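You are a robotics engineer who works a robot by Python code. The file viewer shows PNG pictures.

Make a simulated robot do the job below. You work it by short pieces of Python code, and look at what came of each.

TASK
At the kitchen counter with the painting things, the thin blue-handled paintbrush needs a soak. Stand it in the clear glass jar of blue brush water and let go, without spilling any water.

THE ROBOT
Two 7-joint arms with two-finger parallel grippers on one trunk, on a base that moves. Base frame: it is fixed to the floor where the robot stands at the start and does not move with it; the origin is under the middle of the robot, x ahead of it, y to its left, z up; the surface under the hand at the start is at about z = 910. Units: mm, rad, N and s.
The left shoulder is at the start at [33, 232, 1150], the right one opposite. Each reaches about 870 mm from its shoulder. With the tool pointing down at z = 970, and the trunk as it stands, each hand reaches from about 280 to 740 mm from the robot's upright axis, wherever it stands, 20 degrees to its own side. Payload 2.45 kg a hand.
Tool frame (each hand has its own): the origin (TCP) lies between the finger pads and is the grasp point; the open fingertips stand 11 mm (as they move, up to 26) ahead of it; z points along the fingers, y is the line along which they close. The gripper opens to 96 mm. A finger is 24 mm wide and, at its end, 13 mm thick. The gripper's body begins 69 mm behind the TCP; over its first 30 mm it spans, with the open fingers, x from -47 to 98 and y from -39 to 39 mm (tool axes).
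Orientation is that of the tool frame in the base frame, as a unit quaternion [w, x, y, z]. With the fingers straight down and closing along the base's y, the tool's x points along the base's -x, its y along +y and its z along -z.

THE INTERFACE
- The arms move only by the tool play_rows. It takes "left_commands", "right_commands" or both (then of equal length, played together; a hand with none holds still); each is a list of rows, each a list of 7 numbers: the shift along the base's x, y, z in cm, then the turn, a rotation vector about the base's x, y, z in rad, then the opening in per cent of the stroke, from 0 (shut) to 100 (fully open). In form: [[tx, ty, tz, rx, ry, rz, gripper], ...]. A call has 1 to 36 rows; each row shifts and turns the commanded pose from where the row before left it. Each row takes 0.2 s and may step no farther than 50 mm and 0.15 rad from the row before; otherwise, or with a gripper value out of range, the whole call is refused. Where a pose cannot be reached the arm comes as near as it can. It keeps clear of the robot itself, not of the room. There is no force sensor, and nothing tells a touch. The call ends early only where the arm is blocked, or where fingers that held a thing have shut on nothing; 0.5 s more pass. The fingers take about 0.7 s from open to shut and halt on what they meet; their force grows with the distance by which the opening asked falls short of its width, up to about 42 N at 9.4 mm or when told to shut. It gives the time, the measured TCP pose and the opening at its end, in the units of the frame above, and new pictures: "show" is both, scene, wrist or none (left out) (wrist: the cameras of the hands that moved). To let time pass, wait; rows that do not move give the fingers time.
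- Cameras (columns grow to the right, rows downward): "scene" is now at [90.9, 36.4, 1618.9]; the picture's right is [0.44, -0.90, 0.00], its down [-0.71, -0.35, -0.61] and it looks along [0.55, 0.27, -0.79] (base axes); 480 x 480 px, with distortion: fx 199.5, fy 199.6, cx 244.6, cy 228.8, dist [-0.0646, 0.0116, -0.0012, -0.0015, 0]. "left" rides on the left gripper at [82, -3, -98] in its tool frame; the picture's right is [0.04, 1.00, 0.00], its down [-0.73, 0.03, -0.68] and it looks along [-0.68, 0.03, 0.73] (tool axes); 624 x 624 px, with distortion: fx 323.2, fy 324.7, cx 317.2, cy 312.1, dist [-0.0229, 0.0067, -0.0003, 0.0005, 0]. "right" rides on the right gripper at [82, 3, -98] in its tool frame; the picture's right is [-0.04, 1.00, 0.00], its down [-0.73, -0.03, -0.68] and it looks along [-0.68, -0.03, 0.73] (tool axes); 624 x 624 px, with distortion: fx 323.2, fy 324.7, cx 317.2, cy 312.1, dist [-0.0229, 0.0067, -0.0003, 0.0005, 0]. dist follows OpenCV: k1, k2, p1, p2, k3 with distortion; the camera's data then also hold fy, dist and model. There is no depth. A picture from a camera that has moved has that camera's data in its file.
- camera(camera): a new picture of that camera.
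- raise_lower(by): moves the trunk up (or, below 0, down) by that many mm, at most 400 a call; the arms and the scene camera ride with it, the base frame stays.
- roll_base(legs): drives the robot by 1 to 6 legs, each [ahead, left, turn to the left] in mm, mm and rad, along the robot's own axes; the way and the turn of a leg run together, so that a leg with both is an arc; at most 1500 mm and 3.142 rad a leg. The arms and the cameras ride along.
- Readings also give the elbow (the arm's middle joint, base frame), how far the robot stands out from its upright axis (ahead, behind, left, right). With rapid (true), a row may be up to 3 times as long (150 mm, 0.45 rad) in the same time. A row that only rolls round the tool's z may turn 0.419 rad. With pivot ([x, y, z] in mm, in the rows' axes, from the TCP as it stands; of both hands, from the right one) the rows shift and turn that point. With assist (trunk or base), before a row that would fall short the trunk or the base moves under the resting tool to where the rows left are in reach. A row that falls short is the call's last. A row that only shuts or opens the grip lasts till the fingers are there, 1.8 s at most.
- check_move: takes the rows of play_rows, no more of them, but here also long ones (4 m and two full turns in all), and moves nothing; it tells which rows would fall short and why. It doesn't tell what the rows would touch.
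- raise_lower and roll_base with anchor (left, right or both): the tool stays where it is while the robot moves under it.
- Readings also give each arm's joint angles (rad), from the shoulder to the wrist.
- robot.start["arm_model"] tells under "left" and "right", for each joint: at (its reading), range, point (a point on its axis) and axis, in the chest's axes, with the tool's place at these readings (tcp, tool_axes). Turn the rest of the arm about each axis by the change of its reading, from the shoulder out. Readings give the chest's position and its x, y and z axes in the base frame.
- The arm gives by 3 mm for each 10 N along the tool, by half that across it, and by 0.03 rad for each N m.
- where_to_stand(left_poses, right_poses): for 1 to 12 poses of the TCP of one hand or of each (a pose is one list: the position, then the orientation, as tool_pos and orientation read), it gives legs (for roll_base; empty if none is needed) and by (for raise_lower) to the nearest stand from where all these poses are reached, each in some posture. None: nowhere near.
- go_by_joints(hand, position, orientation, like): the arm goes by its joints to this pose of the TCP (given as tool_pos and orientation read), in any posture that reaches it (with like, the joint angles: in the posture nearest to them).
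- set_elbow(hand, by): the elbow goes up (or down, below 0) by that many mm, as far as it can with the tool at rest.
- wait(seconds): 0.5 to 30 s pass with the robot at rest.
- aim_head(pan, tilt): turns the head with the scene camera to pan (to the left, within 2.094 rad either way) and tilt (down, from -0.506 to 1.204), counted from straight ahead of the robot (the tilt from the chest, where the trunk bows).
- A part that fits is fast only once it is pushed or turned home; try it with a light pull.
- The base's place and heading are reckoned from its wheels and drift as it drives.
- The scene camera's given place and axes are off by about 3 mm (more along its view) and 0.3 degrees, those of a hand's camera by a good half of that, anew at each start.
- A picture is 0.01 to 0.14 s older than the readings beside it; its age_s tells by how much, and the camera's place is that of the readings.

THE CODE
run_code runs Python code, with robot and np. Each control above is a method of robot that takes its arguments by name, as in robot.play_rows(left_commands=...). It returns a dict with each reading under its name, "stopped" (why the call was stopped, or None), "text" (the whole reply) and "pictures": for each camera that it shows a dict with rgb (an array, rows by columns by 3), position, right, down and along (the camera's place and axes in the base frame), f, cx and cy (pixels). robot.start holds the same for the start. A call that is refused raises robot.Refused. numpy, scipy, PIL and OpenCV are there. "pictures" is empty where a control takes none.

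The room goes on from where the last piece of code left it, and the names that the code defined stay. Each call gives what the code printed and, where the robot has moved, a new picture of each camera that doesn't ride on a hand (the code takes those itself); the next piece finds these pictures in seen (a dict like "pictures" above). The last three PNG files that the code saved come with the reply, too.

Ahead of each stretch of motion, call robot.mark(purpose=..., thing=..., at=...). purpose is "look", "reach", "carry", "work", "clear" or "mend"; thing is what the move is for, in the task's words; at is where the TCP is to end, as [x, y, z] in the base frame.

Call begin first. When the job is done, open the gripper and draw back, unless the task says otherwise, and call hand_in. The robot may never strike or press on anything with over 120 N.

Request:
begin()

```text
The code runs in /workdir/runs/start0.
time: 0.0
left_tool_pos: [247.5, 293.3, 1345.9]
left_orientation: [0.0, -0.002, 1.0, 0.0]
left_opening: 96.0
left_joint angles: [0.136, 2.304, 0.806, 1.791, -0.534, 2.011, -2.365]
left_elbow: [35.9, 471.5, 1395.3]
right_tool_pos: [380.2, 51.6, 1329.7]
right_orientation: [-0.001, 0.0, 1.0, 0.0]
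right_opening: 96.2
right_joint angles: [2.382, 0.035, -1.4, 1.127, -0.916, 2.009, -1.831]
right_elbow: [282.1, -214.9, 1390.9]
trunk travel left (down, up): [-318.0, 249.0]
robot x, y, heading: [0.0, -0.5, -0.002]
stands out: [427.0, 276.0, 558.0, 290.0]
chest position: [16.5, 2.6, 1149.4]
chest axes: [[0.9979, -0.0001, -0.0645], [0.0, 1.0, -0.0023], [0.0645, 0.0023, 0.9979]]
head pan, tilt: [0.454, 0.915]
at 0 s; pictures: scene
```

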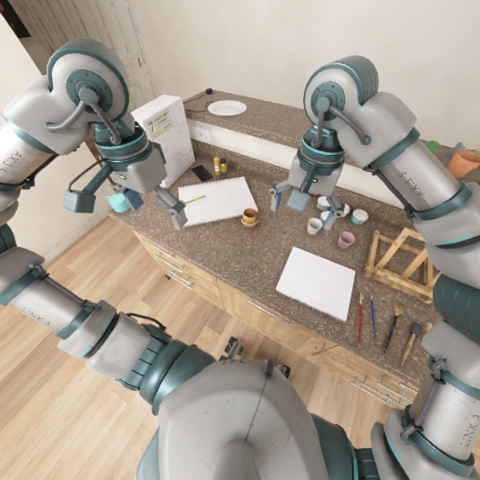

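```python
from PIL import Image
import cv2
def save(p,name,scale=1,box=None):
    im=Image.fromarray(p['rgb'])
    if box: im=im.crop(box)
    im=im.resize((int(im.width*scale),int(im.height*scale)),Image.LANCZOS)
    im.save(name)
P={}
for c in ['scene','left','right']:
    r=robot.camera(camera=c)
    P[c]=r['pictures'][c]
    print(c,{k:v for k,v in P[c].items() if k!='rgb'})
save(P['scene'],'s.png',2.5);save(P['left'],'l.png',1.5);save(P['right'],'r.png',1.5)
print(robot.start.keys()); print(robot.start['arm_model'])
```

```text
scene {'position': array([  90.9,   36.4, 1618.9]), 'right': array([ 4.379e-01, -8.990e-01,  8.000e-04]), 'down': array([-0.7142, -0.3484, -0.607 ]), 'along': array([ 0.546 ,  0.2653, -0.7947]), 'f': 199.5, 'cx': 244.6, 'cy': 228.8, 'fy': 199.6, 'dist': array([-0.0646,  0.0116, -0.0012, -0.0015,  0.    ]), 'model': 'radial', 'age_s': 0.025}
left {'position': array([ 164.9,  290.7, 1443.6]), 'right': array([-0.0404,  0.9992, -0.001 ]), 'down': array([0.734 , 0.0304, 0.6785]), 'along': array([ 0.6779,  0.0268, -0.7346]), 'f': 323.2, 'cx': 317.2, 'cy': 312.1, 'fy': 324.7, 'dist': array([-0.0229,  0.0067, -0.0003,  0.0005,  0.    ]), 'model': 'radial', 'age_s': 0.031}
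right {'position': array([ 298.4,   56.7, 1428.1]), 'right': array([ 4.140e-02,  9.991e-01, -4.000e-04]), 'down': array([ 0.7347, -0.0301,  0.6777]), 'along': array([ 0.6771, -0.0283, -0.7354]), 'f': 323.2, 'cx': 317.2, 'cy': 312.1, 'fy': 324.7, 'dist': array([-0.0229,  0.0067, -0.0003,  0.0005,  0.    ]), 'model': 'radial', 'age_s': 0.02}
dict_keys(['stopped', 'text', 'time', 'left_tool_pos', 'left_orientation', 'left_opening', 'left_joint angles', 'left_elbow', 'right_tool_pos', 'right_orientation', 'right_opening', 'right_joint angles', 'right_elbow', 'trunk travel left (down, up)', 'robot x, y, heading', 'stands out', 'chest position', 'chest axes', 'head pan, tilt', 'pictures', 'arm_model'])
{'left': {'at': [0.13596, 2.30471, 0.80669, 1.79018, -0.53477, 2.01044, -2.36544], 'range': [[-1.15192, 2.96706], [-0.40143, 2.56563], [-2.56563, 2.56563], [0.03491, 2.51327], [-2.86234, 2.86234], [-2.00713, 2.00713], [-3.00197, 3.00197]], 'point': [[16.7, 158.8, 1.5], [16.7, 229.8, 1.6], [7.1, 306.1, 70.1], [3.4, 469.4, 248.9], [67.2, 423.8, 320.0], [200.1, 287.1, 420.4], [203.8, 287.3, 365.5]], 'axis': [[0.0001, -1.0, -0.0023], [0.9904, -0.0002, 0.1383], [0.0927, -0.7411, -0.665], [0.7861, 0.4644, -0.4079], [-0.6166, 0.6345, -0.466], [0.698, 0.7144, 0.0492], [-0.067, -0.0032, 0.9977]], 'slides': [False, False, False, False, False, False, False], 'tcp': [213.9, 287.8, 214.2], 'tool_axes': [[-0.9978, -0.0011, -0.067], [-0.0013, 1.0, 0.0031], [0.067, 0.0032, -0.9977]]}, 'right': {'at': [2.38272, 0.03456, -1.39975, 1.12678, -0.91595, 2.00887, -1.8305], 'range': [[-1.15192, 2.96706], [-0.40143, 2.56563], [-2.56563, 2.56563], [0.03491, 2.51327], [-2.86234, 2.86234], [-2.00713, 2.00713], [-3.00197, 3.00197]], 'point': [[16.7, -164.0, 0.7], [16.7, -235.0, 0.6], [87.3, -238.7, 75.4], [249.0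, -217.5, 254.5], [289.8, -142.8, 317.4], [333.6, 45.4, 412.7], [337.3, 45.6, 357.8]], 'axis': [[0.0001, -1.0, -0.0023], [0.7276, 0.0017, -0.686], [0.6856, -0.0362, 0.7271], [-0.721, -0.1718, 0.6713], [0.2036, 0.8735, 0.4422], [-0.9645, 0.2567, -0.0629], [0.0662, 0.0042, -0.9978]], 'slides': [False, False, False, False, False, False, False], 'tcp': [347.3, 46.3, 206.5], 'tool_axes': [[-0.9978, -0.0002, -0.0662], [-0.0005, 1.0, 0.0041], [0.0662, 0.0042, -0.9978]]}}
at 0 s; pictures: s.png, l.png, r.png
```

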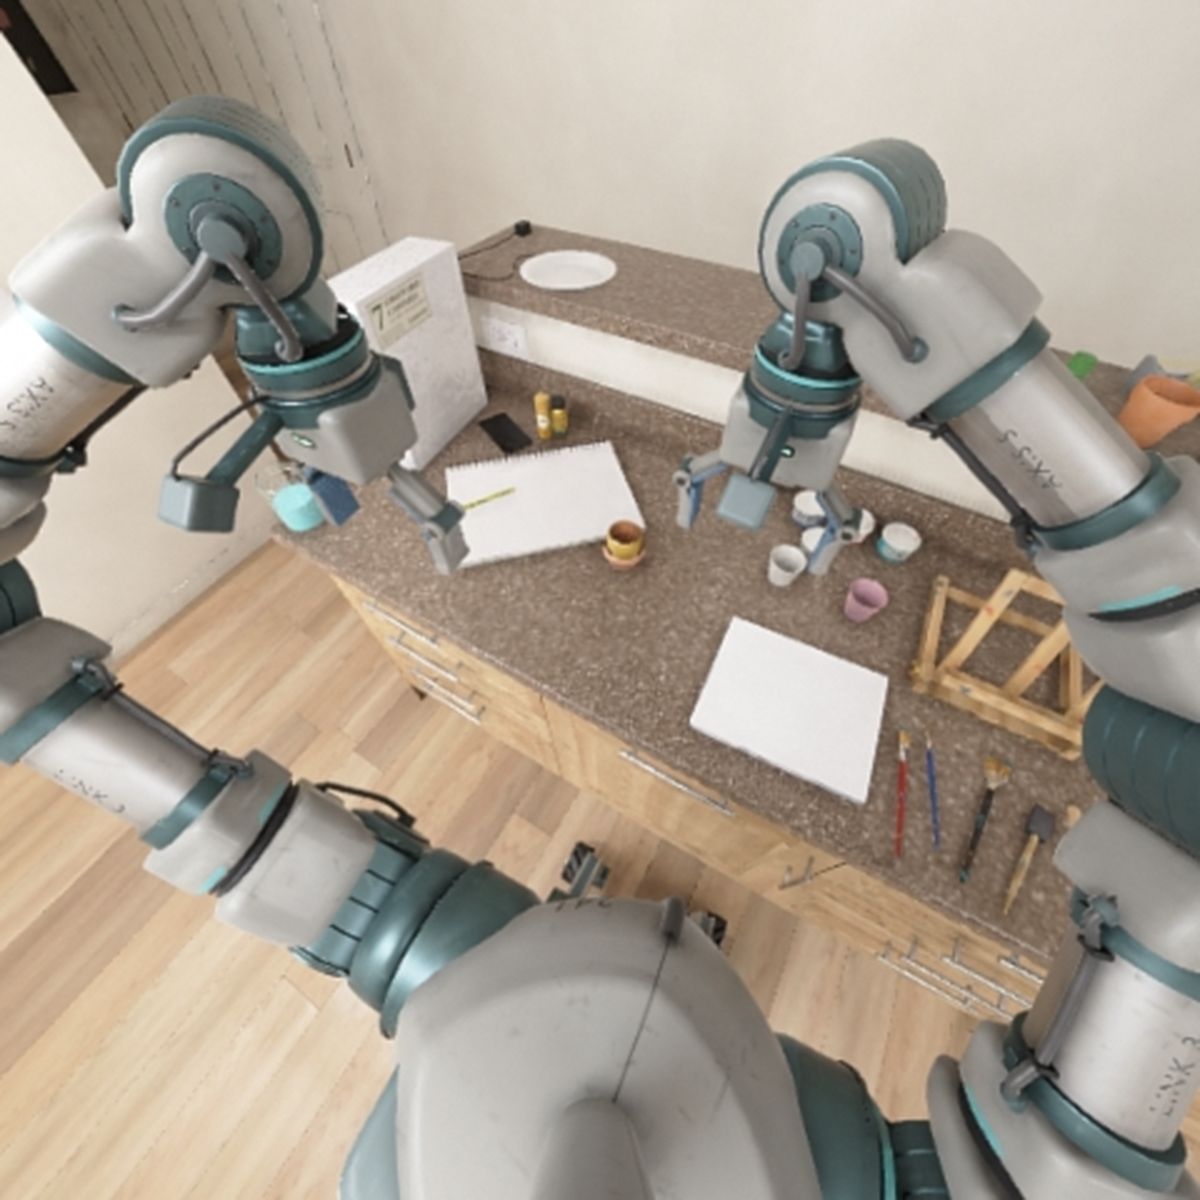

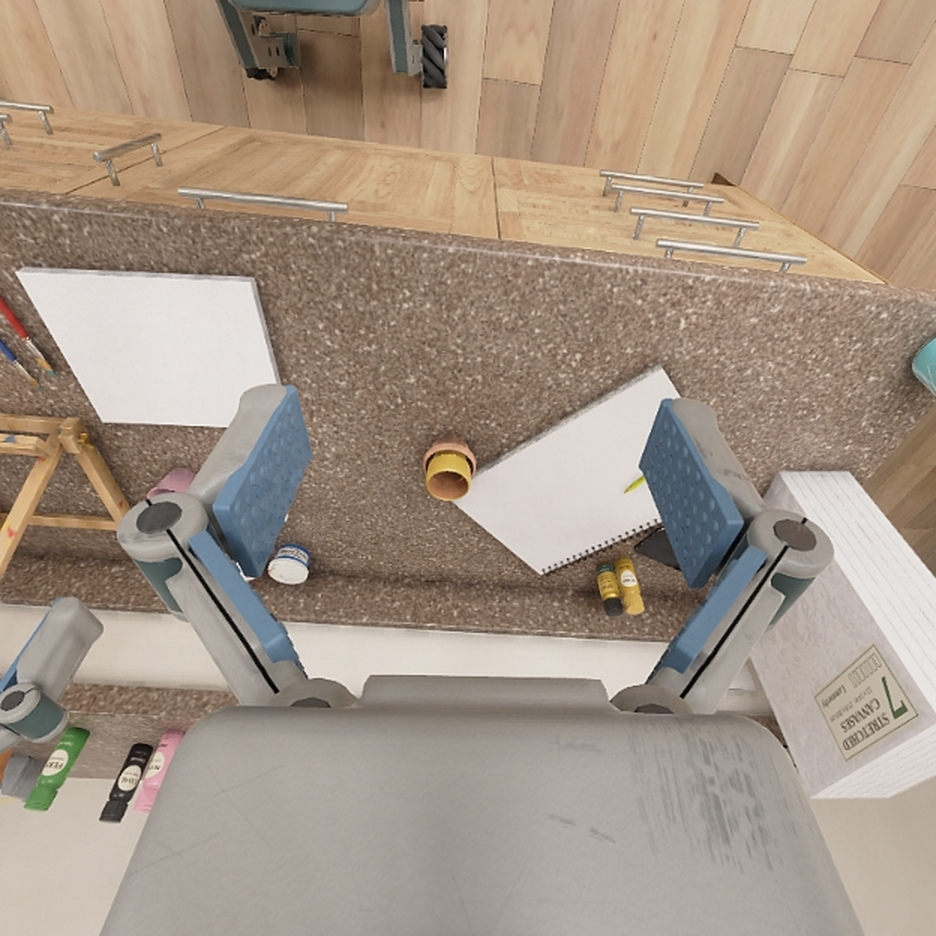

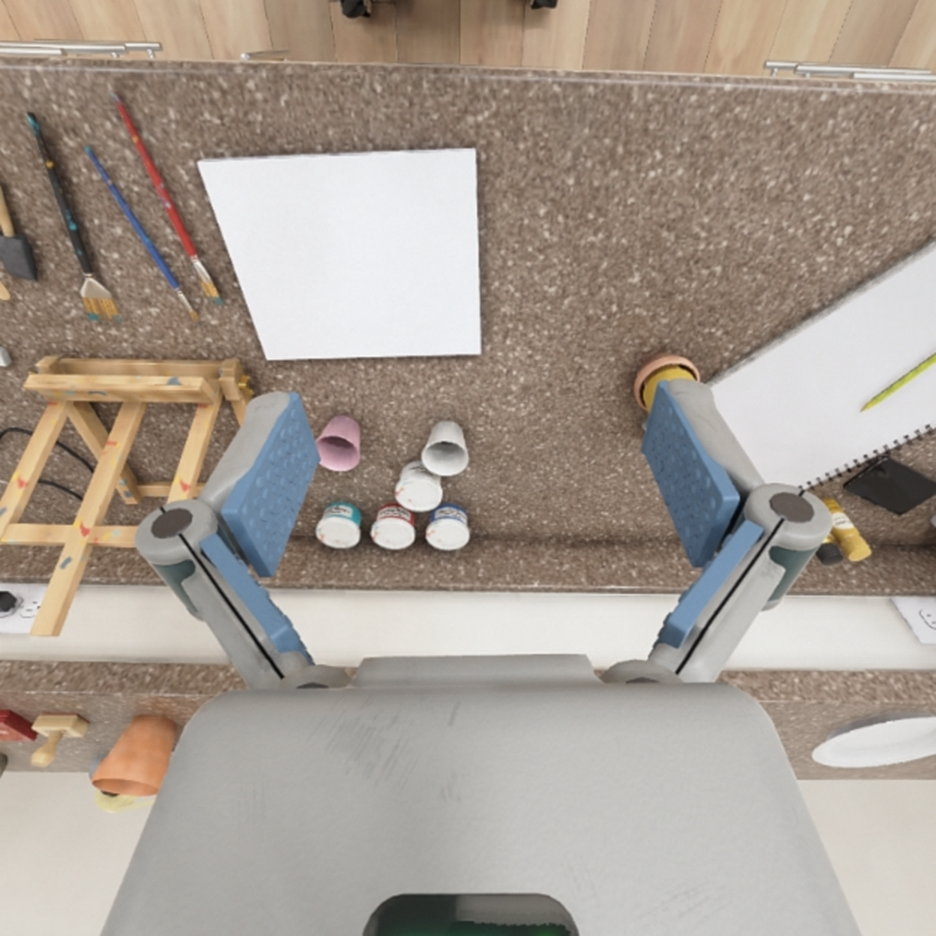

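```python
from scipy.spatial.transform import Rotation as R
def Kd(p):
    return np.array([[p['f'],0,p['cx']],[0,p.get('fy',p['f']),p['cy']],[0,0,1.]]),np.array(p['dist'],float)
def ray(p,u,v):
    K,d=Kd(p)
    x,y=cv2.undistortPointsIter(np.array([[[u,v]]],float),K,d,None,None,(3,100,1e-9))[0,0]
    r=p['right']*x+p['down']*y+p['along']
    return np.array(p['position'],float),r/np.linalg.norm(r)
def onz(p,u,v,z=910):
    o,r=ray(p,u,v); return o+r*(z-o[2])/r[2]
def proj(p,X):
    K,d=Kd(p); X=np.atleast_2d(X)-p['position']
    Xc=np.stack([X@p['right'],X@p['down'],X@p['along']],1)
    return cv2.projectPoints(Xc,np.zeros(3),np.zeros(3),K,d)[0][:,0]
def tri(*obs):
    A=np.zeros((3,3));b=np.zeros(3);rs=[]
    for p,u,v in obs:
        o,r=ray(p,u,v);M=np.eye(3)-np.outer(r,r);A+=M;b+=M@o;rs.append((o,M))
    X=np.linalg.solve(A,b)
    return X,[round(float(np.linalg.norm(M@(X-o))),1) for o,M in rs]
np.set_printoptions(precision=3,suppress=True)
save(P['scene'],'s.png',10,(90,170,160,230))
save(P['right'],'r.png',5,(0,40,180,240))
save(P['left'],'l.png',8,(544,180,624,300))
print(onz(P['right'],59,98),onz(P['right'],131,213))
print(onz(P['scene'],374.5,338),onz(P['scene'],371,293))
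print(onz(P['scene'],121,207))
print(tri((P['right'],316.5,99),(P['left'],169.5,185),(P['scene'],276.5,288.5)))
print(tri((P['right'],132,107),(P['left'],11,180),(P['scene'],345.5,320)))
```

```text
[ 363.958 -300.892  910.   ] [ 532.71  -272.728  910.   ]
[ 360.535 -305.212  910.   ] [ 514.283 -277.7    910.   ]
[430.069 887.159 910.   ]
(array([384.054,  49.845, 903.01 ]), [2.3, 0.6, 2.5])
(array([ 378.612, -204.313,  913.54 ]), [1.3, 2.1, 2.2])
at 0 s; pictures: s.png, r.png, l.png
```

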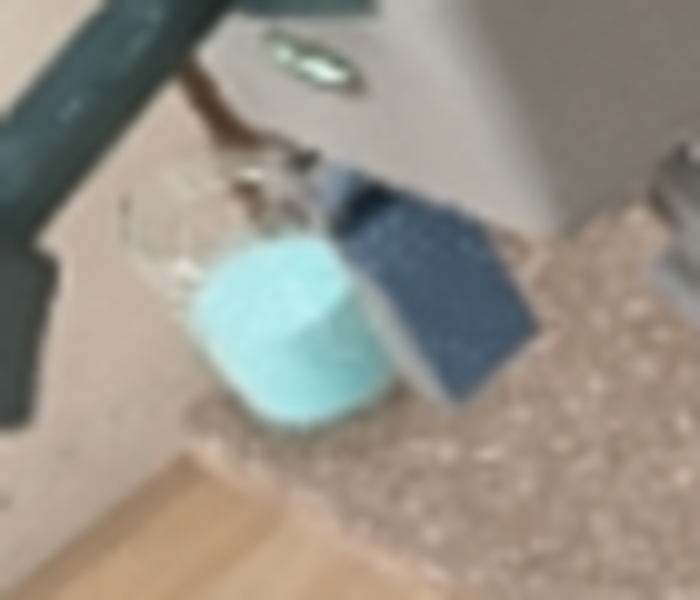

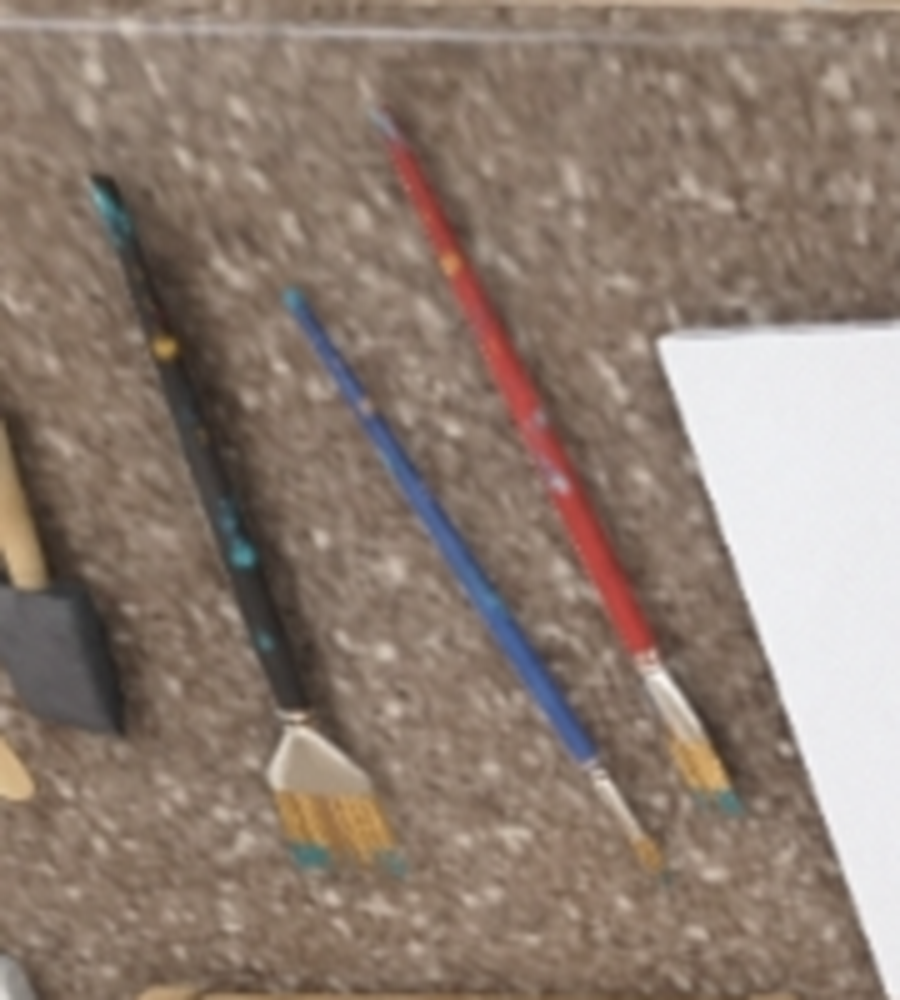

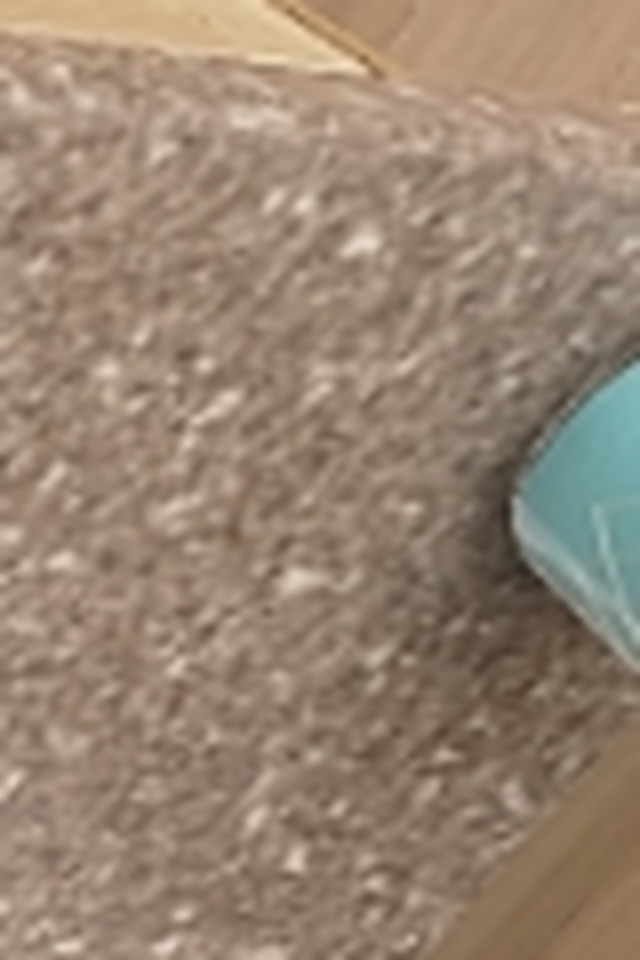

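```python
from PIL import ImageDraw
s=P['scene']
print('wall',onz(s,44,260,0),onz(s,108,216,0))
print('corner',onz(s,108.5,213.5),'edge',onz(s,217,275),onz(s,400,372))
print('edge r',onz(P['right'],0,45),onz(P['right'],620,62))
print('box',onz(s,167,188),onz(s,195,160),onz(P['left'],520,315),onz(P['left'],566,315))
print('jar left cam',onz(P['left'],608,243))
for z in (960,1000,1020,1040,1060): print(z,onz(s,109,190.5,z),onz(s,117.5,199.5,z))
def overlay(p,pts,name,scale,box):
    im=Image.fromarray(p['rgb']).crop(box);im=im.resize((int(im.width*scale),int(im.height*scale)),Image.BICUBIC)
    d=ImageDraw.Draw(im)
    for u,v in proj(p,np.array(pts,float)):
        x=(u+.5-box[0])*scale;y=(v+.5-box[1])*scale;d.ellipse([x-1.5,y-1.5,x+1.5,y+1.5],fill=(255,0,0))
    im.save(name)
def circ(x,y,z,r,n=30): return [[x+r*np.cos(a),y+r*np.sin(a),z] for a in np.linspace(0,2*np.pi,n,endpoint=False)]
def avg(c,n=6):
    ps=[robot.camera(camera=c)['pictures'][c] for i in range(n)]
    p=dict(ps[-1]);p['rgb']=np.mean([q['rgb'] for q in ps],0).round().astype(np.uint8);return p
S0=avg('scene')
overlay(S0,circ(428,888,910,43)+circ(428,888,965,43)+circ(428,888,1045,38),'s.png',12,(90,170,160,230))
save(S0,'s2.png',12,(90,170,160,230))
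```

```text
wall [  20.024 2136.294    0.   ] [ 701.071 2007.524    0.   ]
corner [370.694 910.533 910.   ] edge [332.489 270.502 910.   ] [ 294.022 -388.889  910.   ]
edge r [ 306.047 -342.565  910.   ] [355.927 444.208 910.   ]
box [642.729 767.109 910.   ] [922.37 779.66 910.  ] [647.278 772.709 910.   ] [642.962 879.258 910.   ]
jar left cam [457.096 854.407 910.   ]
960 [462.011 974.3   960.   ] [434.677 882.123 960.   ]
1000 [ 439.482  917.363 1000.   ] [ 413.807  830.781 1000.   ]
1020 [ 428.217  888.894 1020.   ] [ 403.372  805.111 1020.   ]
1040 [ 416.953  860.425 1040.   ] [ 392.937  779.44  1040.   ]
1060 [ 405.688  831.957 1060.   ] [ 382.502  753.769 1060.   ]
at 0 s; pictures: s.png, s2.png
```

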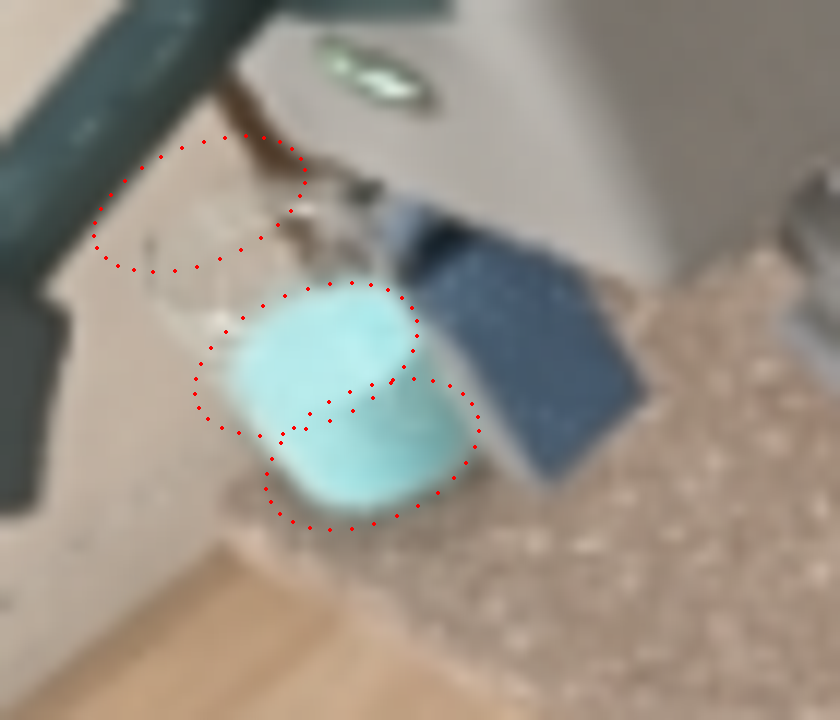

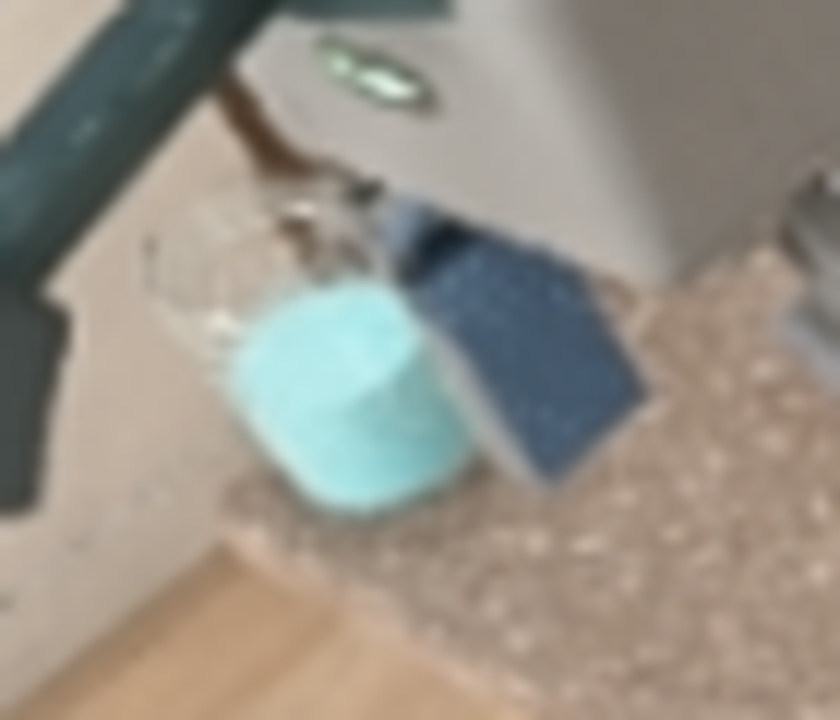

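```python
def q2R(q): return R.from_quat([q[1],q[2],q[3],q[0]])
def R2q(r): q=r.as_quat(); return [q[3],q[0],q[1],q[2]]
Rdown=R.from_matrix(np.diag([-1.,1,-1]))
def Rz(a): return R.from_rotvec([0,0,a])
def path(p0,R0,g0,p1,R1,g1,n,ctrl=None,rs=(0,1),gs=(0,1)):
    p0=np.array(p0,float);p1=np.array(p1,float)
    pts=[p0]+[np.array(c,float) for c in (ctrl or [])]+[p1]
    def bez(t):
        q=pts
        while len(q)>1: q=[a*(1-t)+b*t for a,b in zip(q[:-1],q[1:])]
        return q[0]
    rv=(R1*R0.inv()).as_rotvec()
    def ease(t):
        t=np.clip(t,0,1); return 0.35*t+0.65*(3*t*t-2*t**3)
    rows=[];pp=p0;sp=0
    for i in range(1,n+1):
        t=i/n;p=bez(ease(t));s=ease((t-rs[0])/(rs[1]-rs[0]));g=g0+(g1-g0)*np.clip((t-gs[0])/(gs[1]-gs[0]),0,1)
        rows.append([*((p-pp)/10).tolist(),*(rv*(s-sp)).tolist(),float(g)]);pp=p;sp=s
    return rows
def mx(rows): a=np.array(rows);return np.linalg.norm(a[:,:3],axis=1).max()*10,np.linalg.norm(a[:,3:6],axis=1).max()
def Rside(yaw): # tool z horizontal at this heading, tool x up
    z=np.array([np.cos(yaw),np.sin(yaw),0]);x=np.array([0,0,1.]);return R.from_matrix(np.stack([x,np.cross(z,x),z],1))
def longrows(p0,R0,seq,g=30):
    rows=[]
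    for p,r in seq:
        rows.append([*((np.array(p)-p0)/10).tolist(),*(r*R0.inv()).as_rotvec().tolist(),g]);p0=np.array(p);R0=r
    return rows
st=robot.start
p0=np.array(st['right_tool_pos']);R0=q2R(st['right_orientation'])
Rg=Rz(0.165)*Rdown
for yaw,y in ((0.8,50),(0.8,150),(1.1,100),(1.57,150)):
    d=np.array([np.cos(yaw),np.sin(yaw),0])
    J=np.array([430,y,0])-23*d
    seq=[([394,-297,1030],Rg),([394,-297,937],Rg),([394,-297,1030],Rg),(J-80*d+[0,0,1220],Rside(yaw)),(J+[0,0,1190],Rside(yaw)),(J+[0,0,1060],Rside(yaw)),(J-60*d+[0,0,1130],Rside(yaw))]
    print(yaw,y,robot.check_move(right_commands=longrows(p0,R0,seq))['text'])
```

```text
0.8 50 right hand would fall short: row 4, 5, 6, 7 (row 4: joint 4 at its end (1 is at the shoulder); short by 71.0 mm and 0.576 rad; the last pose is in reach with the trunk moved by 150.0 mm; with assist the robot looks for a place from which the rows are in reach)
0.8 150 right hand would fall short: row 4, 5, 6, 7 (row 4: joint 4 at its end (1 is at the shoulder); short by 86.0 mm and 0.559 rad; the last pose is in reach with the trunk moved by 50.0 mm; with assist the robot looks for a place from which the rows are in reach)
1.1 100 every row is in reach
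1.57 150 every row is in reach
at 0 s; pictures: scene
```

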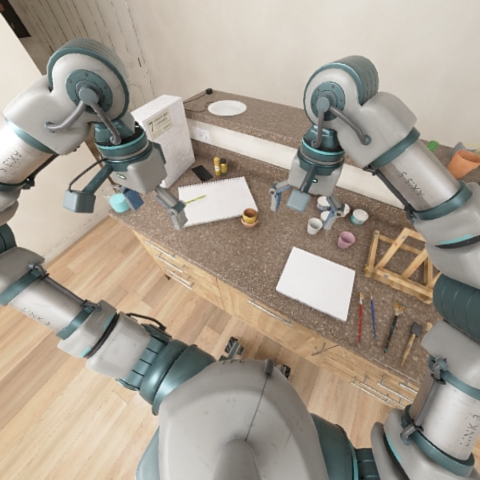

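```python
pre=np.array([394,-297,1000.])
rows=path(p0,R0,100,pre,Rg,28,17,ctrl=[[390,-270,1230]],gs=(0.1,0.8))
print(mx(rows),robot.check_move(right_commands=rows)['text'])
robot.mark(purpose='reach',thing='thin blue-handled paintbrush',at=[394,-297,937])
r=robot.play_rows(right_commands=rows,show='wrist');print(r['text'])
R1=avg('right',4);save(R1,'r.png',2)
```

```text
(np.float64(39.306387942161635), np.float64(0.01285032096007277)) every row is in reach
time: 4.7
left_tool_pos: [246.6, 290.8, 1347.6]
left_orientation: [-0.001, -0.002, 1.0, 0.0]
left_opening: 96.0
left_joint angles: [0.136, 2.302, 0.806, 1.789, -0.536, 2.012, -2.367]
left_elbow: [35.0, 472.7, 1393.0]
right_tool_pos: [392.8, -299.0, 1002.8]
right_orientation: [0.002, -0.081, 0.997, -0.001]
right_opening: 26.5
right_joint angles: [2.091, 1.173, -1.902, 2.154, -1.381, 1.553, -2.356]
right_elbow: [179.4, -540.7, 1208.0]
right joints allow a turn about the tool's z of: [5.411, -0.524]
trunk travel left (down, up): [-318.0, 249.0]
robot x, y, heading: [0.0, -0.5, -0.002]
stands out: [445.0, 276.0, 555.0, 611.0]
chest position: [16.3, -0.7, 1149.0]
chest axes: [[0.9979, 0.0, -0.0646], [0.0, 1.0, 0.0003], [0.0646, -0.0003, 0.9979]]
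head pan, tilt: [0.454, 0.915]
at 5 s; pictures: scene, r.png
```

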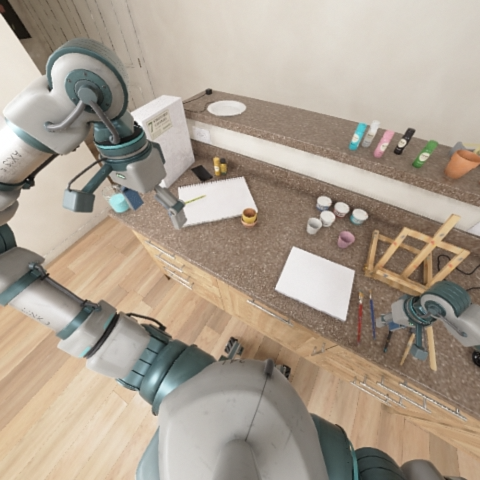

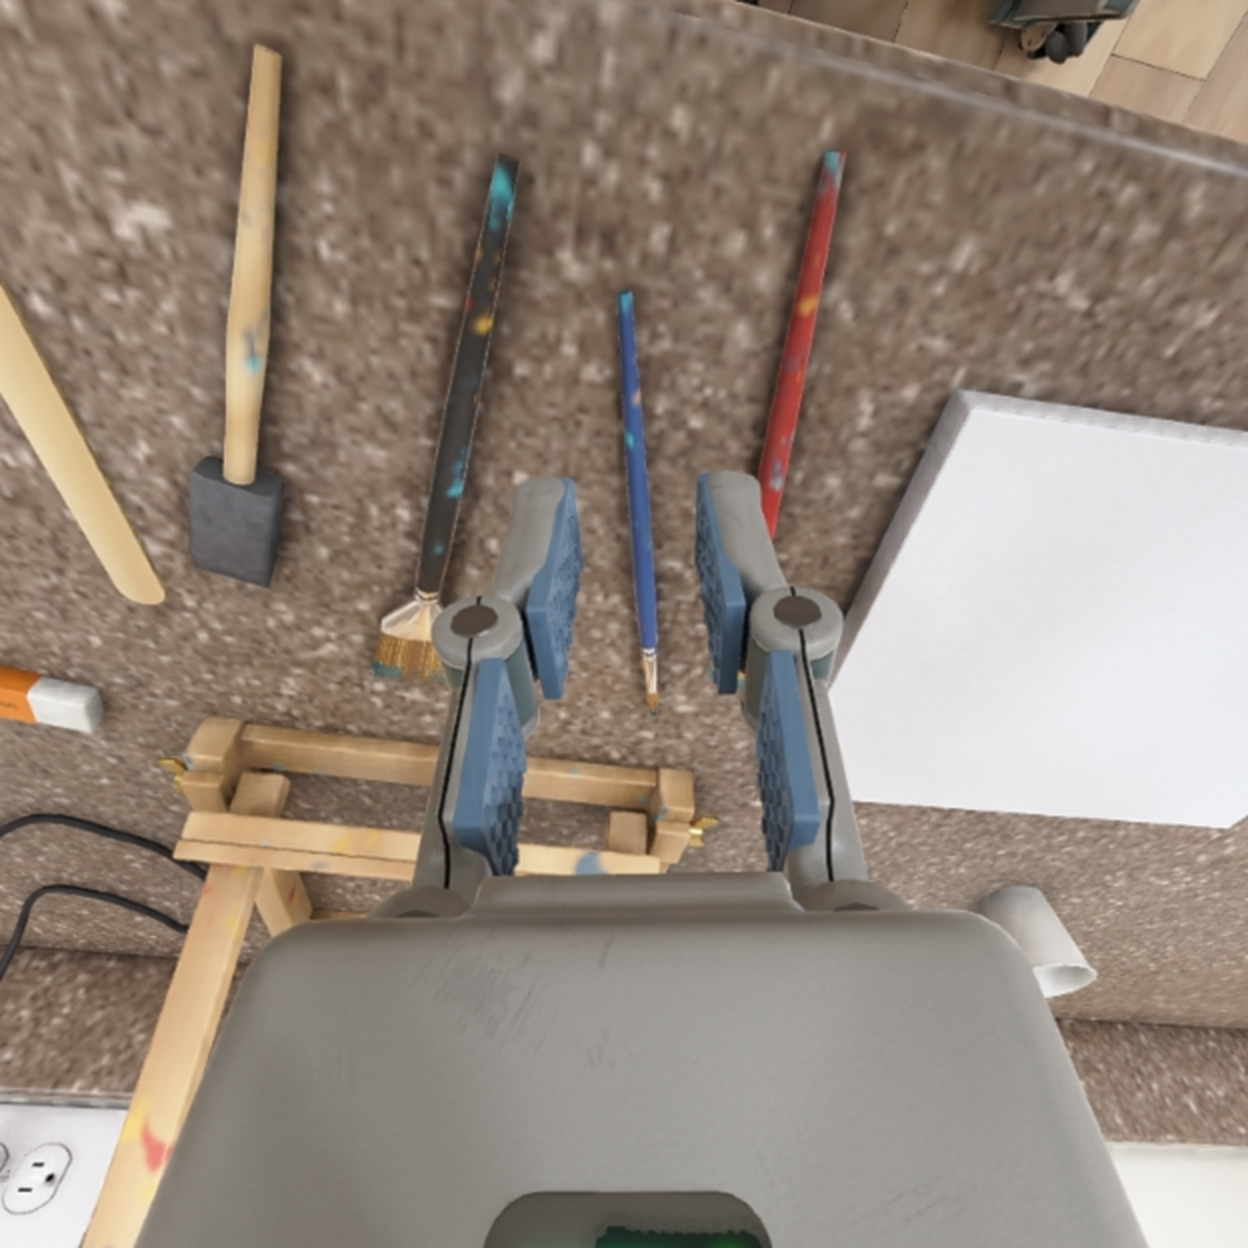

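```python
A=P['right']
for n,a,b in [('end',(57.7,97.5),(312.3,146)),('spot',(72.7,120.5),(318,198.7)),('ferr',(117.7,191.9),(324.2,324.3)),('tip',(131.5,214.7),(326.5,356.5)),('yel blk',(32.7,109),(241.3,162)),('yel red',(89.7,92),(403.3,152))]:
    print(n,tri((A,*a),(R1,*b)),onz(R1,*b,913))
def ortho(p,z,xr,yr,res=1.):
    xs=np.arange(*xr,res);ys=np.arange(*yr,res);X,Y=np.meshgrid(xs,ys,indexing='ij')
    uv=proj(p,np.stack([X.ravel(),Y.ravel(),np.full(X.size,z)],1)).astype(np.float32)
    return cv2.remap(p['rgb'],uv[:,0].reshape(X.shape),uv[:,1].reshape(X.shape),cv2.INTER_LINEAR)
def hp(im):
    g=im.astype(np.float32).mean(2);return cv2.GaussianBlur(g,(0,0),1.5)-cv2.GaussianBlur(g,(0,0),5)
for xr,yr in [((325,370),(-255,-170)),((330,450),(-332,-308)),((330,450),(-400,-360)),((535,580),(-400,-240))]:
    out=[]
    for z in np.arange(900,921,1.):
        a=hp(ortho(A,z,xr,yr));b=hp(ortho(R1,z,xr,yr));out.append((round(float(np.corrcoef(a.ravel(),b.ravel())[0,1]),2),z))
    print(xr,yr,sorted(out)[-3:])
# finger tips in the tool frame
def toolcam(p,pos,q):
    Rt=q2R(q).inv();c=dict(p);c['position']=Rt.apply(p['position']-np.array(pos))
    for k in('right','down','along'):c[k]=Rt.apply(p[k])
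    return c
TC=toolcam(R1,r['right_tool_pos'],r['right_orientation'])
def onax(p,u,v,ax,val):
    o,d=ray(p,u,v);return o+d*(val-o[ax])/d[ax]
for uv in [(285,239.5),(351,237),(270,238),(365,236)]: print(onax(TC,*uv,0,12))
for uv in [(196,261),(441,254),(185,261),(452,253)]: print('open',onax(TC,*uv,0,12))
save(R1,'r.png',5,(230,130,410,370))
```

```text
end (array([ 364.343, -303.513,  908.832]), [0.9, 0.9]) [ 364.101 -303.776  913.   ]
spot (array([ 392.279, -296.595,  911.429]), [1.2, 1.2]) [ 392.873 -297.029  913.   ]
ferr (array([ 495.659, -278.117,  913.315]), [1.4, 1.4]) [ 497.686 -278.646  913.   ]
tip (array([ 534.328, -270.851,  915.179]), [1.0, 1.0]) [ 538.342 -270.86   913.   ]
yel blk (array([ 374.861, -341.165,  916.424]), [1.1, 1.1]) [ 377.144 -342.195  913.   ]
yel red (array([ 360.018, -253.78 ,  912.443]), [1.0, 1.0]) [ 360.874 -254.036  913.   ]
(325, 370) (-255, -170) [(0.7, np.float64(909.0)), (0.77, np.float64(907.0)), (0.8, np.float64(908.0))]
(330, 450) (-332, -308) [(0.64, np.float64(909.0)), (0.69, np.float64(907.0)), (0.69, np.float64(908.0))]
(330, 450) (-400, -360) [(0.29, np.float64(906.0)), (0.29, np.float64(907.0)), (0.29, np.float64(908.0))]
(535, 580) (-400, -240) [(0.49, np.float64(910.0)), (0.54, np.float64(908.0)), (0.55, np.float64(909.0))]
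[ 12.    -11.538  22.233]
[12.    16.3   22.402]
[ 12.    -18.093  23.934]
[12.    22.221 22.838]
open [ 12.    -45.759   8.22 ]
open [12.    49.711  7.418]
open [ 12.    -50.263   8.502]
open [12.    54.068  7.876]
at 5 s; pictures: r.png
```

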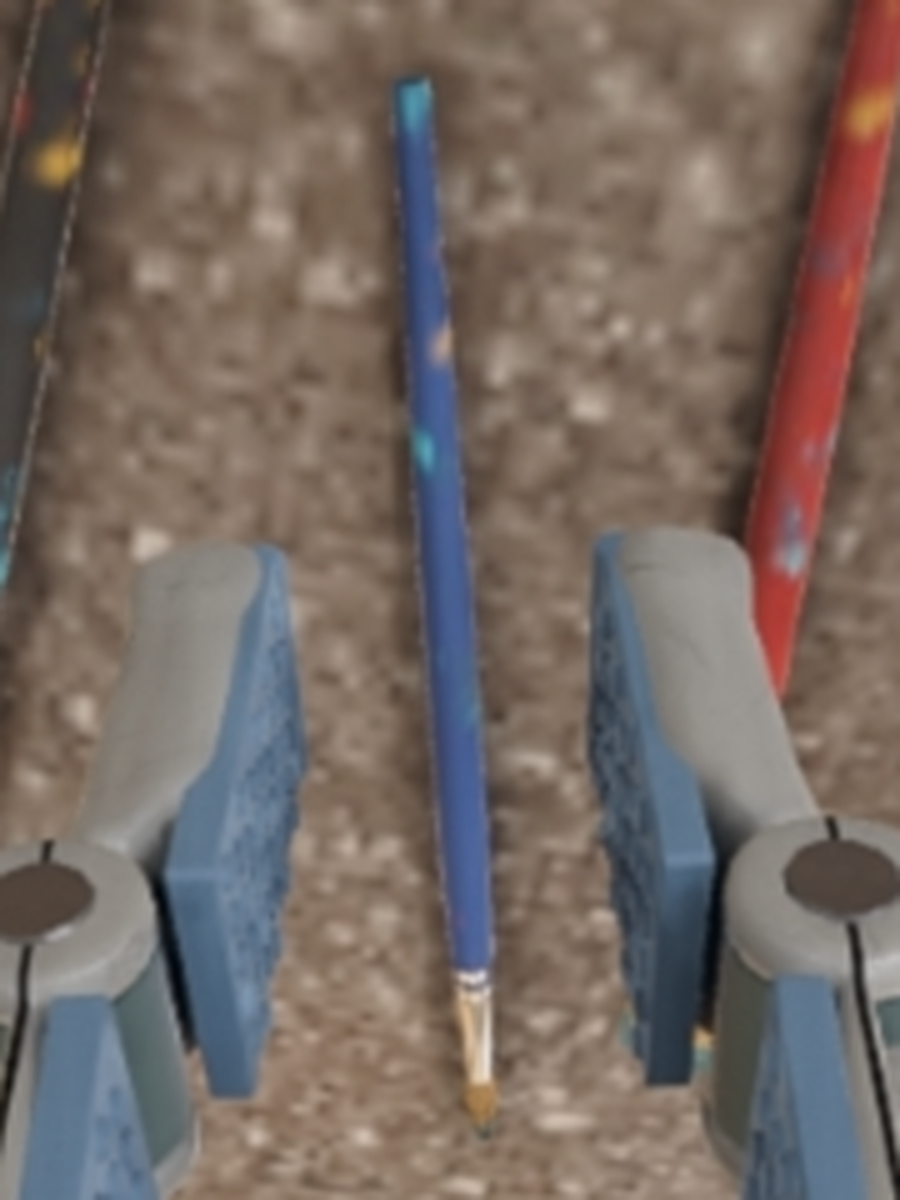

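```python
def cur(r): return np.array(r['right_tool_pos']),q2R(r['right_orientation'])
p,Rc=cur(r)
Rg=Rz(0.185)*Rdown
robot.mark(purpose='reach',thing='thin blue-handled paintbrush',at=[397,-299.6,934])
rows=path(p,Rc,28,[397,-299.6,944],Rg,20,5)
r=robot.play_rows(right_commands=rows);print(r['text'])
R2=avg('right',4);save(R2,'r.png',2)
TC=toolcam(R2,r['right_tool_pos'],r['right_orientation'])
for B in (A,R1):
  for xr,yr in [((335,375),(-245,-190)),((335,400),(-332,-312)),((345,450),(-395,-360)),((335,380),(-295,-265))]:
    out=[]
    for z in np.arange(900,916,.5):
        a=hp(ortho(B,z,xr,yr));b=hp(ortho(R2,z,xr,yr));out.append((round(float(np.corrcoef(a.ravel(),b.ravel())[0,1]),3),float(z)))
    print(xr,yr,sorted(out)[-3:])
```

```text
time: 6.0
left_tool_pos: [246.8, 290.8, 1347.6]
left_orientation: [-0.001, -0.002, 1.0, 0.0]
left_opening: 96.0
left_joint angles: [0.136, 2.302, 0.806, 1.787, -0.536, 2.012, -2.367]
left_elbow: [35.0, 472.7, 1393.0]
right_tool_pos: [395.4, -296.9, 943.9]
right_orientation: [-0.002, -0.092, 0.996, -0.001]
right_opening: 18.8
right_joint angles: [2.0, 1.162, -1.986, 2.154, -1.491, 1.433, -2.374]
right_elbow: [191.3, -539.3, 1194.9]
right joints allow a turn about the tool's z of: [5.411, -0.524]
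trunk travel left (down, up): [-318.0, 249.0]
robot x, y, heading: [0.0, -0.5, -0.002]
stands out: [450.0, 276.0, 555.0, 611.0]
chest position: [16.4, -0.7, 1149.0]
chest axes: [[0.9979, 0.0, -0.0648], [0.0, 1.0, 0.0003], [0.0648, -0.0003, 0.9979]]
head pan, tilt: [0.454, 0.915]
(335, 375) (-245, -190) [(0.742, 907.0), (0.766, 908.0), (0.783, 907.5)]
(335, 400) (-332, -312) [(0.726, 909.0), (0.738, 908.0), (0.739, 908.5)]
(345, 450) (-395, -360) [(0.475, 908.0), (0.477, 909.0), (0.479, 908.5)]
(335, 380) (-295, -265) [(0.771, 908.0), (0.772, 907.0), (0.786, 907.5)]
(335, 375) (-245, -190) [(0.987, 908.5), (0.988, 907.5), (0.989, 908.0)]
(335, 400) (-332, -312) [(0.929, 902.5), (0.931, 901.5), (0.931, 902.0)]
(345, 450) (-395, -360) [(0.975, 904.0), (0.975, 905.0), (0.976, 904.5)]
(335, 380) (-295, -265) [(0.989, 912.0), (0.99, 910.5), (0.99, 911.0)]
at 6 s; pictures: scene, r.png
```

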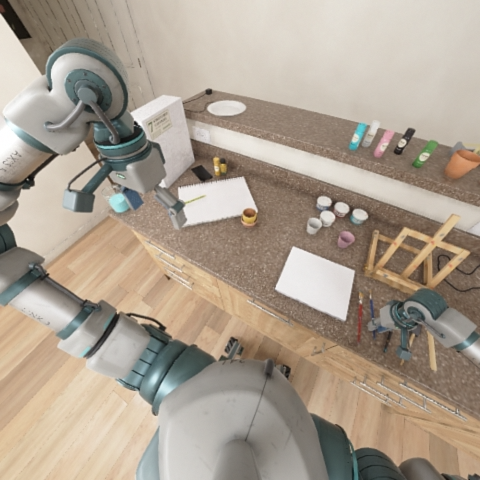

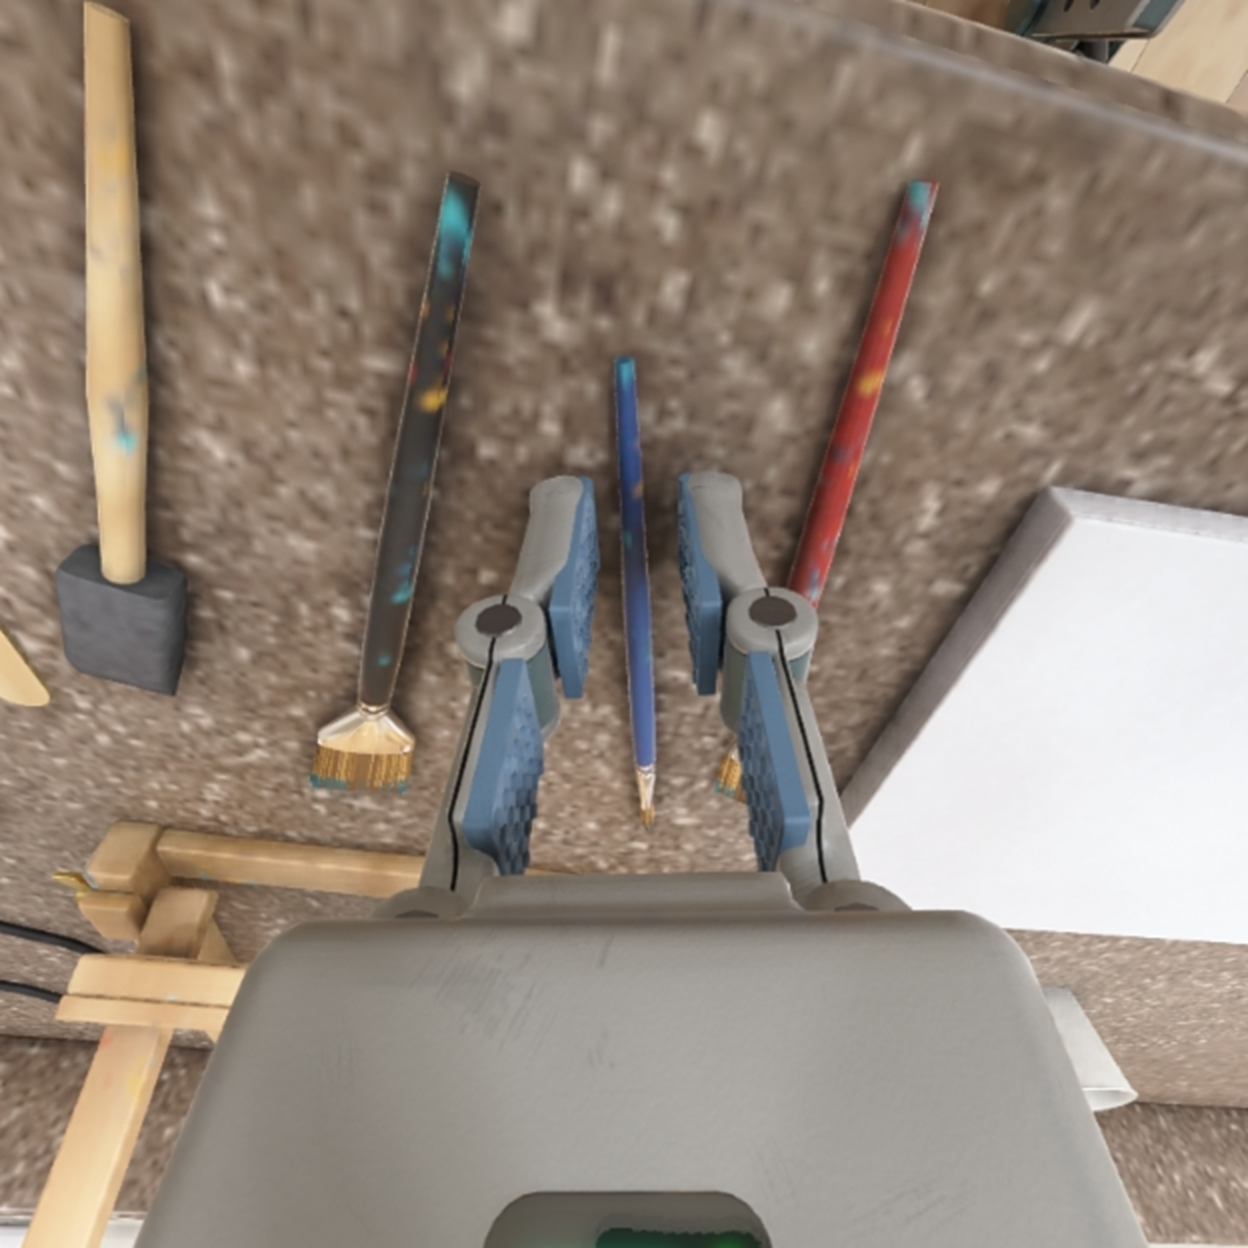

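```python
r=robot.play_rows(right_commands=[[0.05,-0.09,-0.65,0,0,0,20],[0.03,-0.05,-0.35,0,0,0,20],[0,0,-0.15,0,0,0,20]]);print(r['text'])
R3=avg('right',4);save(R3,'r.png',5,(230,160,410,370))
```

```text
time: 6.8
left_tool_pos: [245.8, 293.1, 1347.1]
left_orientation: [0.0, -0.002, 1.0, 0.0]
left_opening: 96.0
left_joint angles: [0.136, 2.302, 0.806, 1.789, -0.536, 2.012, -2.367]
left_elbow: [32.7, 474.7, 1397.6]
right_tool_pos: [397.2, -299.2, 936.6]
right_orientation: [0.0, -0.093, 0.996, -0.001]
right_opening: 18.8
right_joint angles: [1.981, 1.164, -1.993, 2.15, -1.513, 1.414, -2.375]
right_elbow: [188.4, -538.4, 1193.4]
right joints allow a turn about the tool's z of: [5.411, -0.524]
trunk travel left (down, up): [-318.0, 249.0]
robot x, y, heading: [0.1, -0.5, -0.002]
stands out: [449.0, 276.0, 556.0, 611.0]
chest position: [15.3, 1.6, 1149.4]
chest axes: [[0.998, 0.0, -0.0637], [0.0, 1.0, -0.0003], [0.0637, 0.0003, 0.998]]
head pan, tilt: [0.454, 0.915]
at 7 s; pictures: scene, r.png
```

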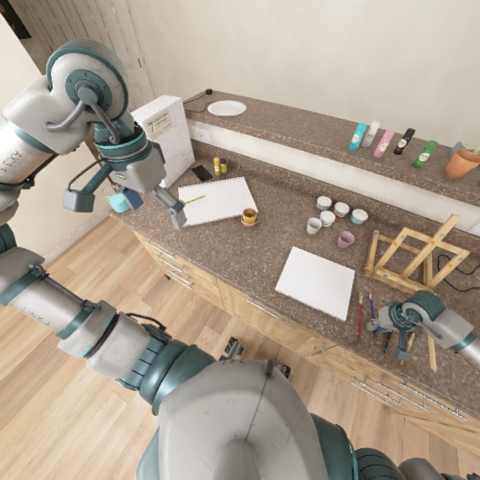

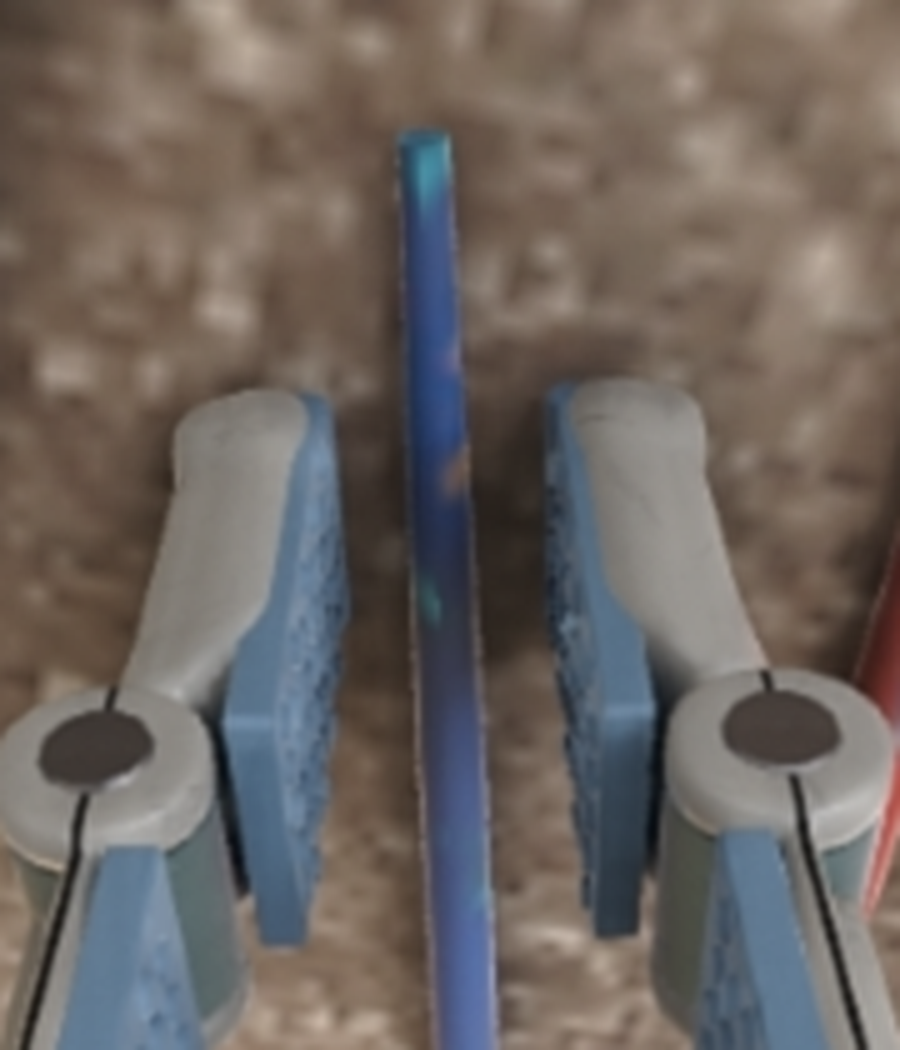

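```python
def fk(j,side='right'):
    m=robot.start['arm_model'][side];p=np.array(m['tcp']);Rr=R.identity()
    for i in reversed(range(7)):
        rot=R.from_rotvec(np.array(m['axis'][i])*(j[i]-m['at'][i]));c=np.array(m['point'][i]);p=c+rot.apply(p-c)
    return np.array(robot.start['chest position'])+p@np.array(robot.start['chest axes'])
for j in (robot.start['right_joint angles'],[2.091, 1.173, -1.902, 2.154, -1.381, 1.553, -2.356],[2.0, 1.162, -1.986, 2.154, -1.491, 1.433, -2.374],r['right_joint angles']): print(fk(j))
def relmove(Pa,Pb,z):
    ga=cv2.cvtColor(Pa['rgb'],cv2.COLOR_RGB2GRAY);gb=cv2.cvtColor(Pb['rgb'],cv2.COLOR_RGB2GRAY)
    m=np.zeros_like(ga);m[20:340,85:175]=255;m[40:225,250:300]=255;m[60:225,330:400]=255;m[110:230,480:610]=255;m[360:400,20:140]=255
    a=cv2.goodFeaturesToTrack(ga,500,0.01,5,mask=m);b,s_,e=cv2.calcOpticalFlowPyrLK(ga,gb,a,None,winSize=(21,21),maxLevel=3)
    X=np.array([onz(Pa,*u[0],z) for u in a]);K,d=Kd(Pb)
    ok,rv,tv,inl=cv2.solvePnPRansac(X,b.astype(float),K,d,reprojectionError=1.0)
    Rm=cv2.Rodrigues(rv)[0];c=(-Rm.T@tv).ravel()
    Ra=np.array([Pa['right'],Pa['down'],Pa['along']])
    tcp_c=np.array([TC['right'],TC['down'],TC['along']])@(-TC['position'])
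    return len(inl),c-Pa['position'],(c+Rm.T@tcp_c)-(Pa['position']+Ra.T@tcp_c),R.from_matrix(Rm.T@Ra).as_rotvec()
print(relmove(R2,R3,909))
```

```text
[ 376.625   49.128 1332.706]
[ 390.412 -297.59  1005.458]
[ 393.928 -297.647  947.222]
[ 395.525 -299.305  938.253]
(15, array([171.518,  24.19 , -53.364]), array([  9.706,   0.418, -50.076]), array([-0.204,  1.385,  0.   ]))
at 7 s; pictures: none, as the robot has not moved
```

```python
from scipy.optimize import least_squares
def relmove(Pa,Pb,z):
    ga=cv2.cvtColor(Pa['rgb'],cv2.COLOR_RGB2GRAY);gb=cv2.cvtColor(Pb['rgb'],cv2.COLOR_RGB2GRAY)
    def nrm(g):
        g=np.log(g.astype(np.float32)+5);g=cv2.GaussianBlur(g,(0,0),1)-cv2.GaussianBlur(g,(0,0),8);return np.clip(128+400*g,0,255).astype(np.uint8)
    ga=nrm(ga);gb=nrm(gb)
    m=np.zeros_like(ga);m[20:340,95:170]=255;m[40:215,255:295]=255;m[60:215,335:400]=255;m[120:230,480:610]=255;m[360:400,20:140]=255
    a=cv2.goodFeaturesToTrack(ga,500,0.01,5,mask=m);b,s_,e=cv2.calcOpticalFlowPyrLK(ga,gb,a,None,winSize=(21,21),maxLevel=3)
    X=np.array([onz(Pa,*u[0],z) for u in a])
    Ra=np.array([Pa['right'],Pa['down'],Pa['along']]);tcp=Pa['position']+Ra.T@(np.array([TC['right'],TC['down'],TC['along']])@(-TC['position']))
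    def f(x):
        Rr=R.from_rotvec(x[3:]);c=dict(Pa);c['position']=tcp+x[:3]+Rr.apply(Pa['position']-tcp)
        for k in('right','down','along'):c[k]=Rr.apply(Pa[k])
        return (proj(c,X)-b[:,0]).ravel()
    o=least_squares(f,np.zeros(6),loss='cauchy',f_scale=0.5,x_scale=[1,1,1,.01,.01,.01]);return o.x,np.median(abs(o.fun)),len(a)
print(relmove(R2,R3,909))
```

```text
(array([ 0.219, -1.032, -8.386,  0.001, -0.005,  0.   ]), np.float64(0.07011865123821792), 500)
at 7 s; pictures: none, as the robot has not moved
```

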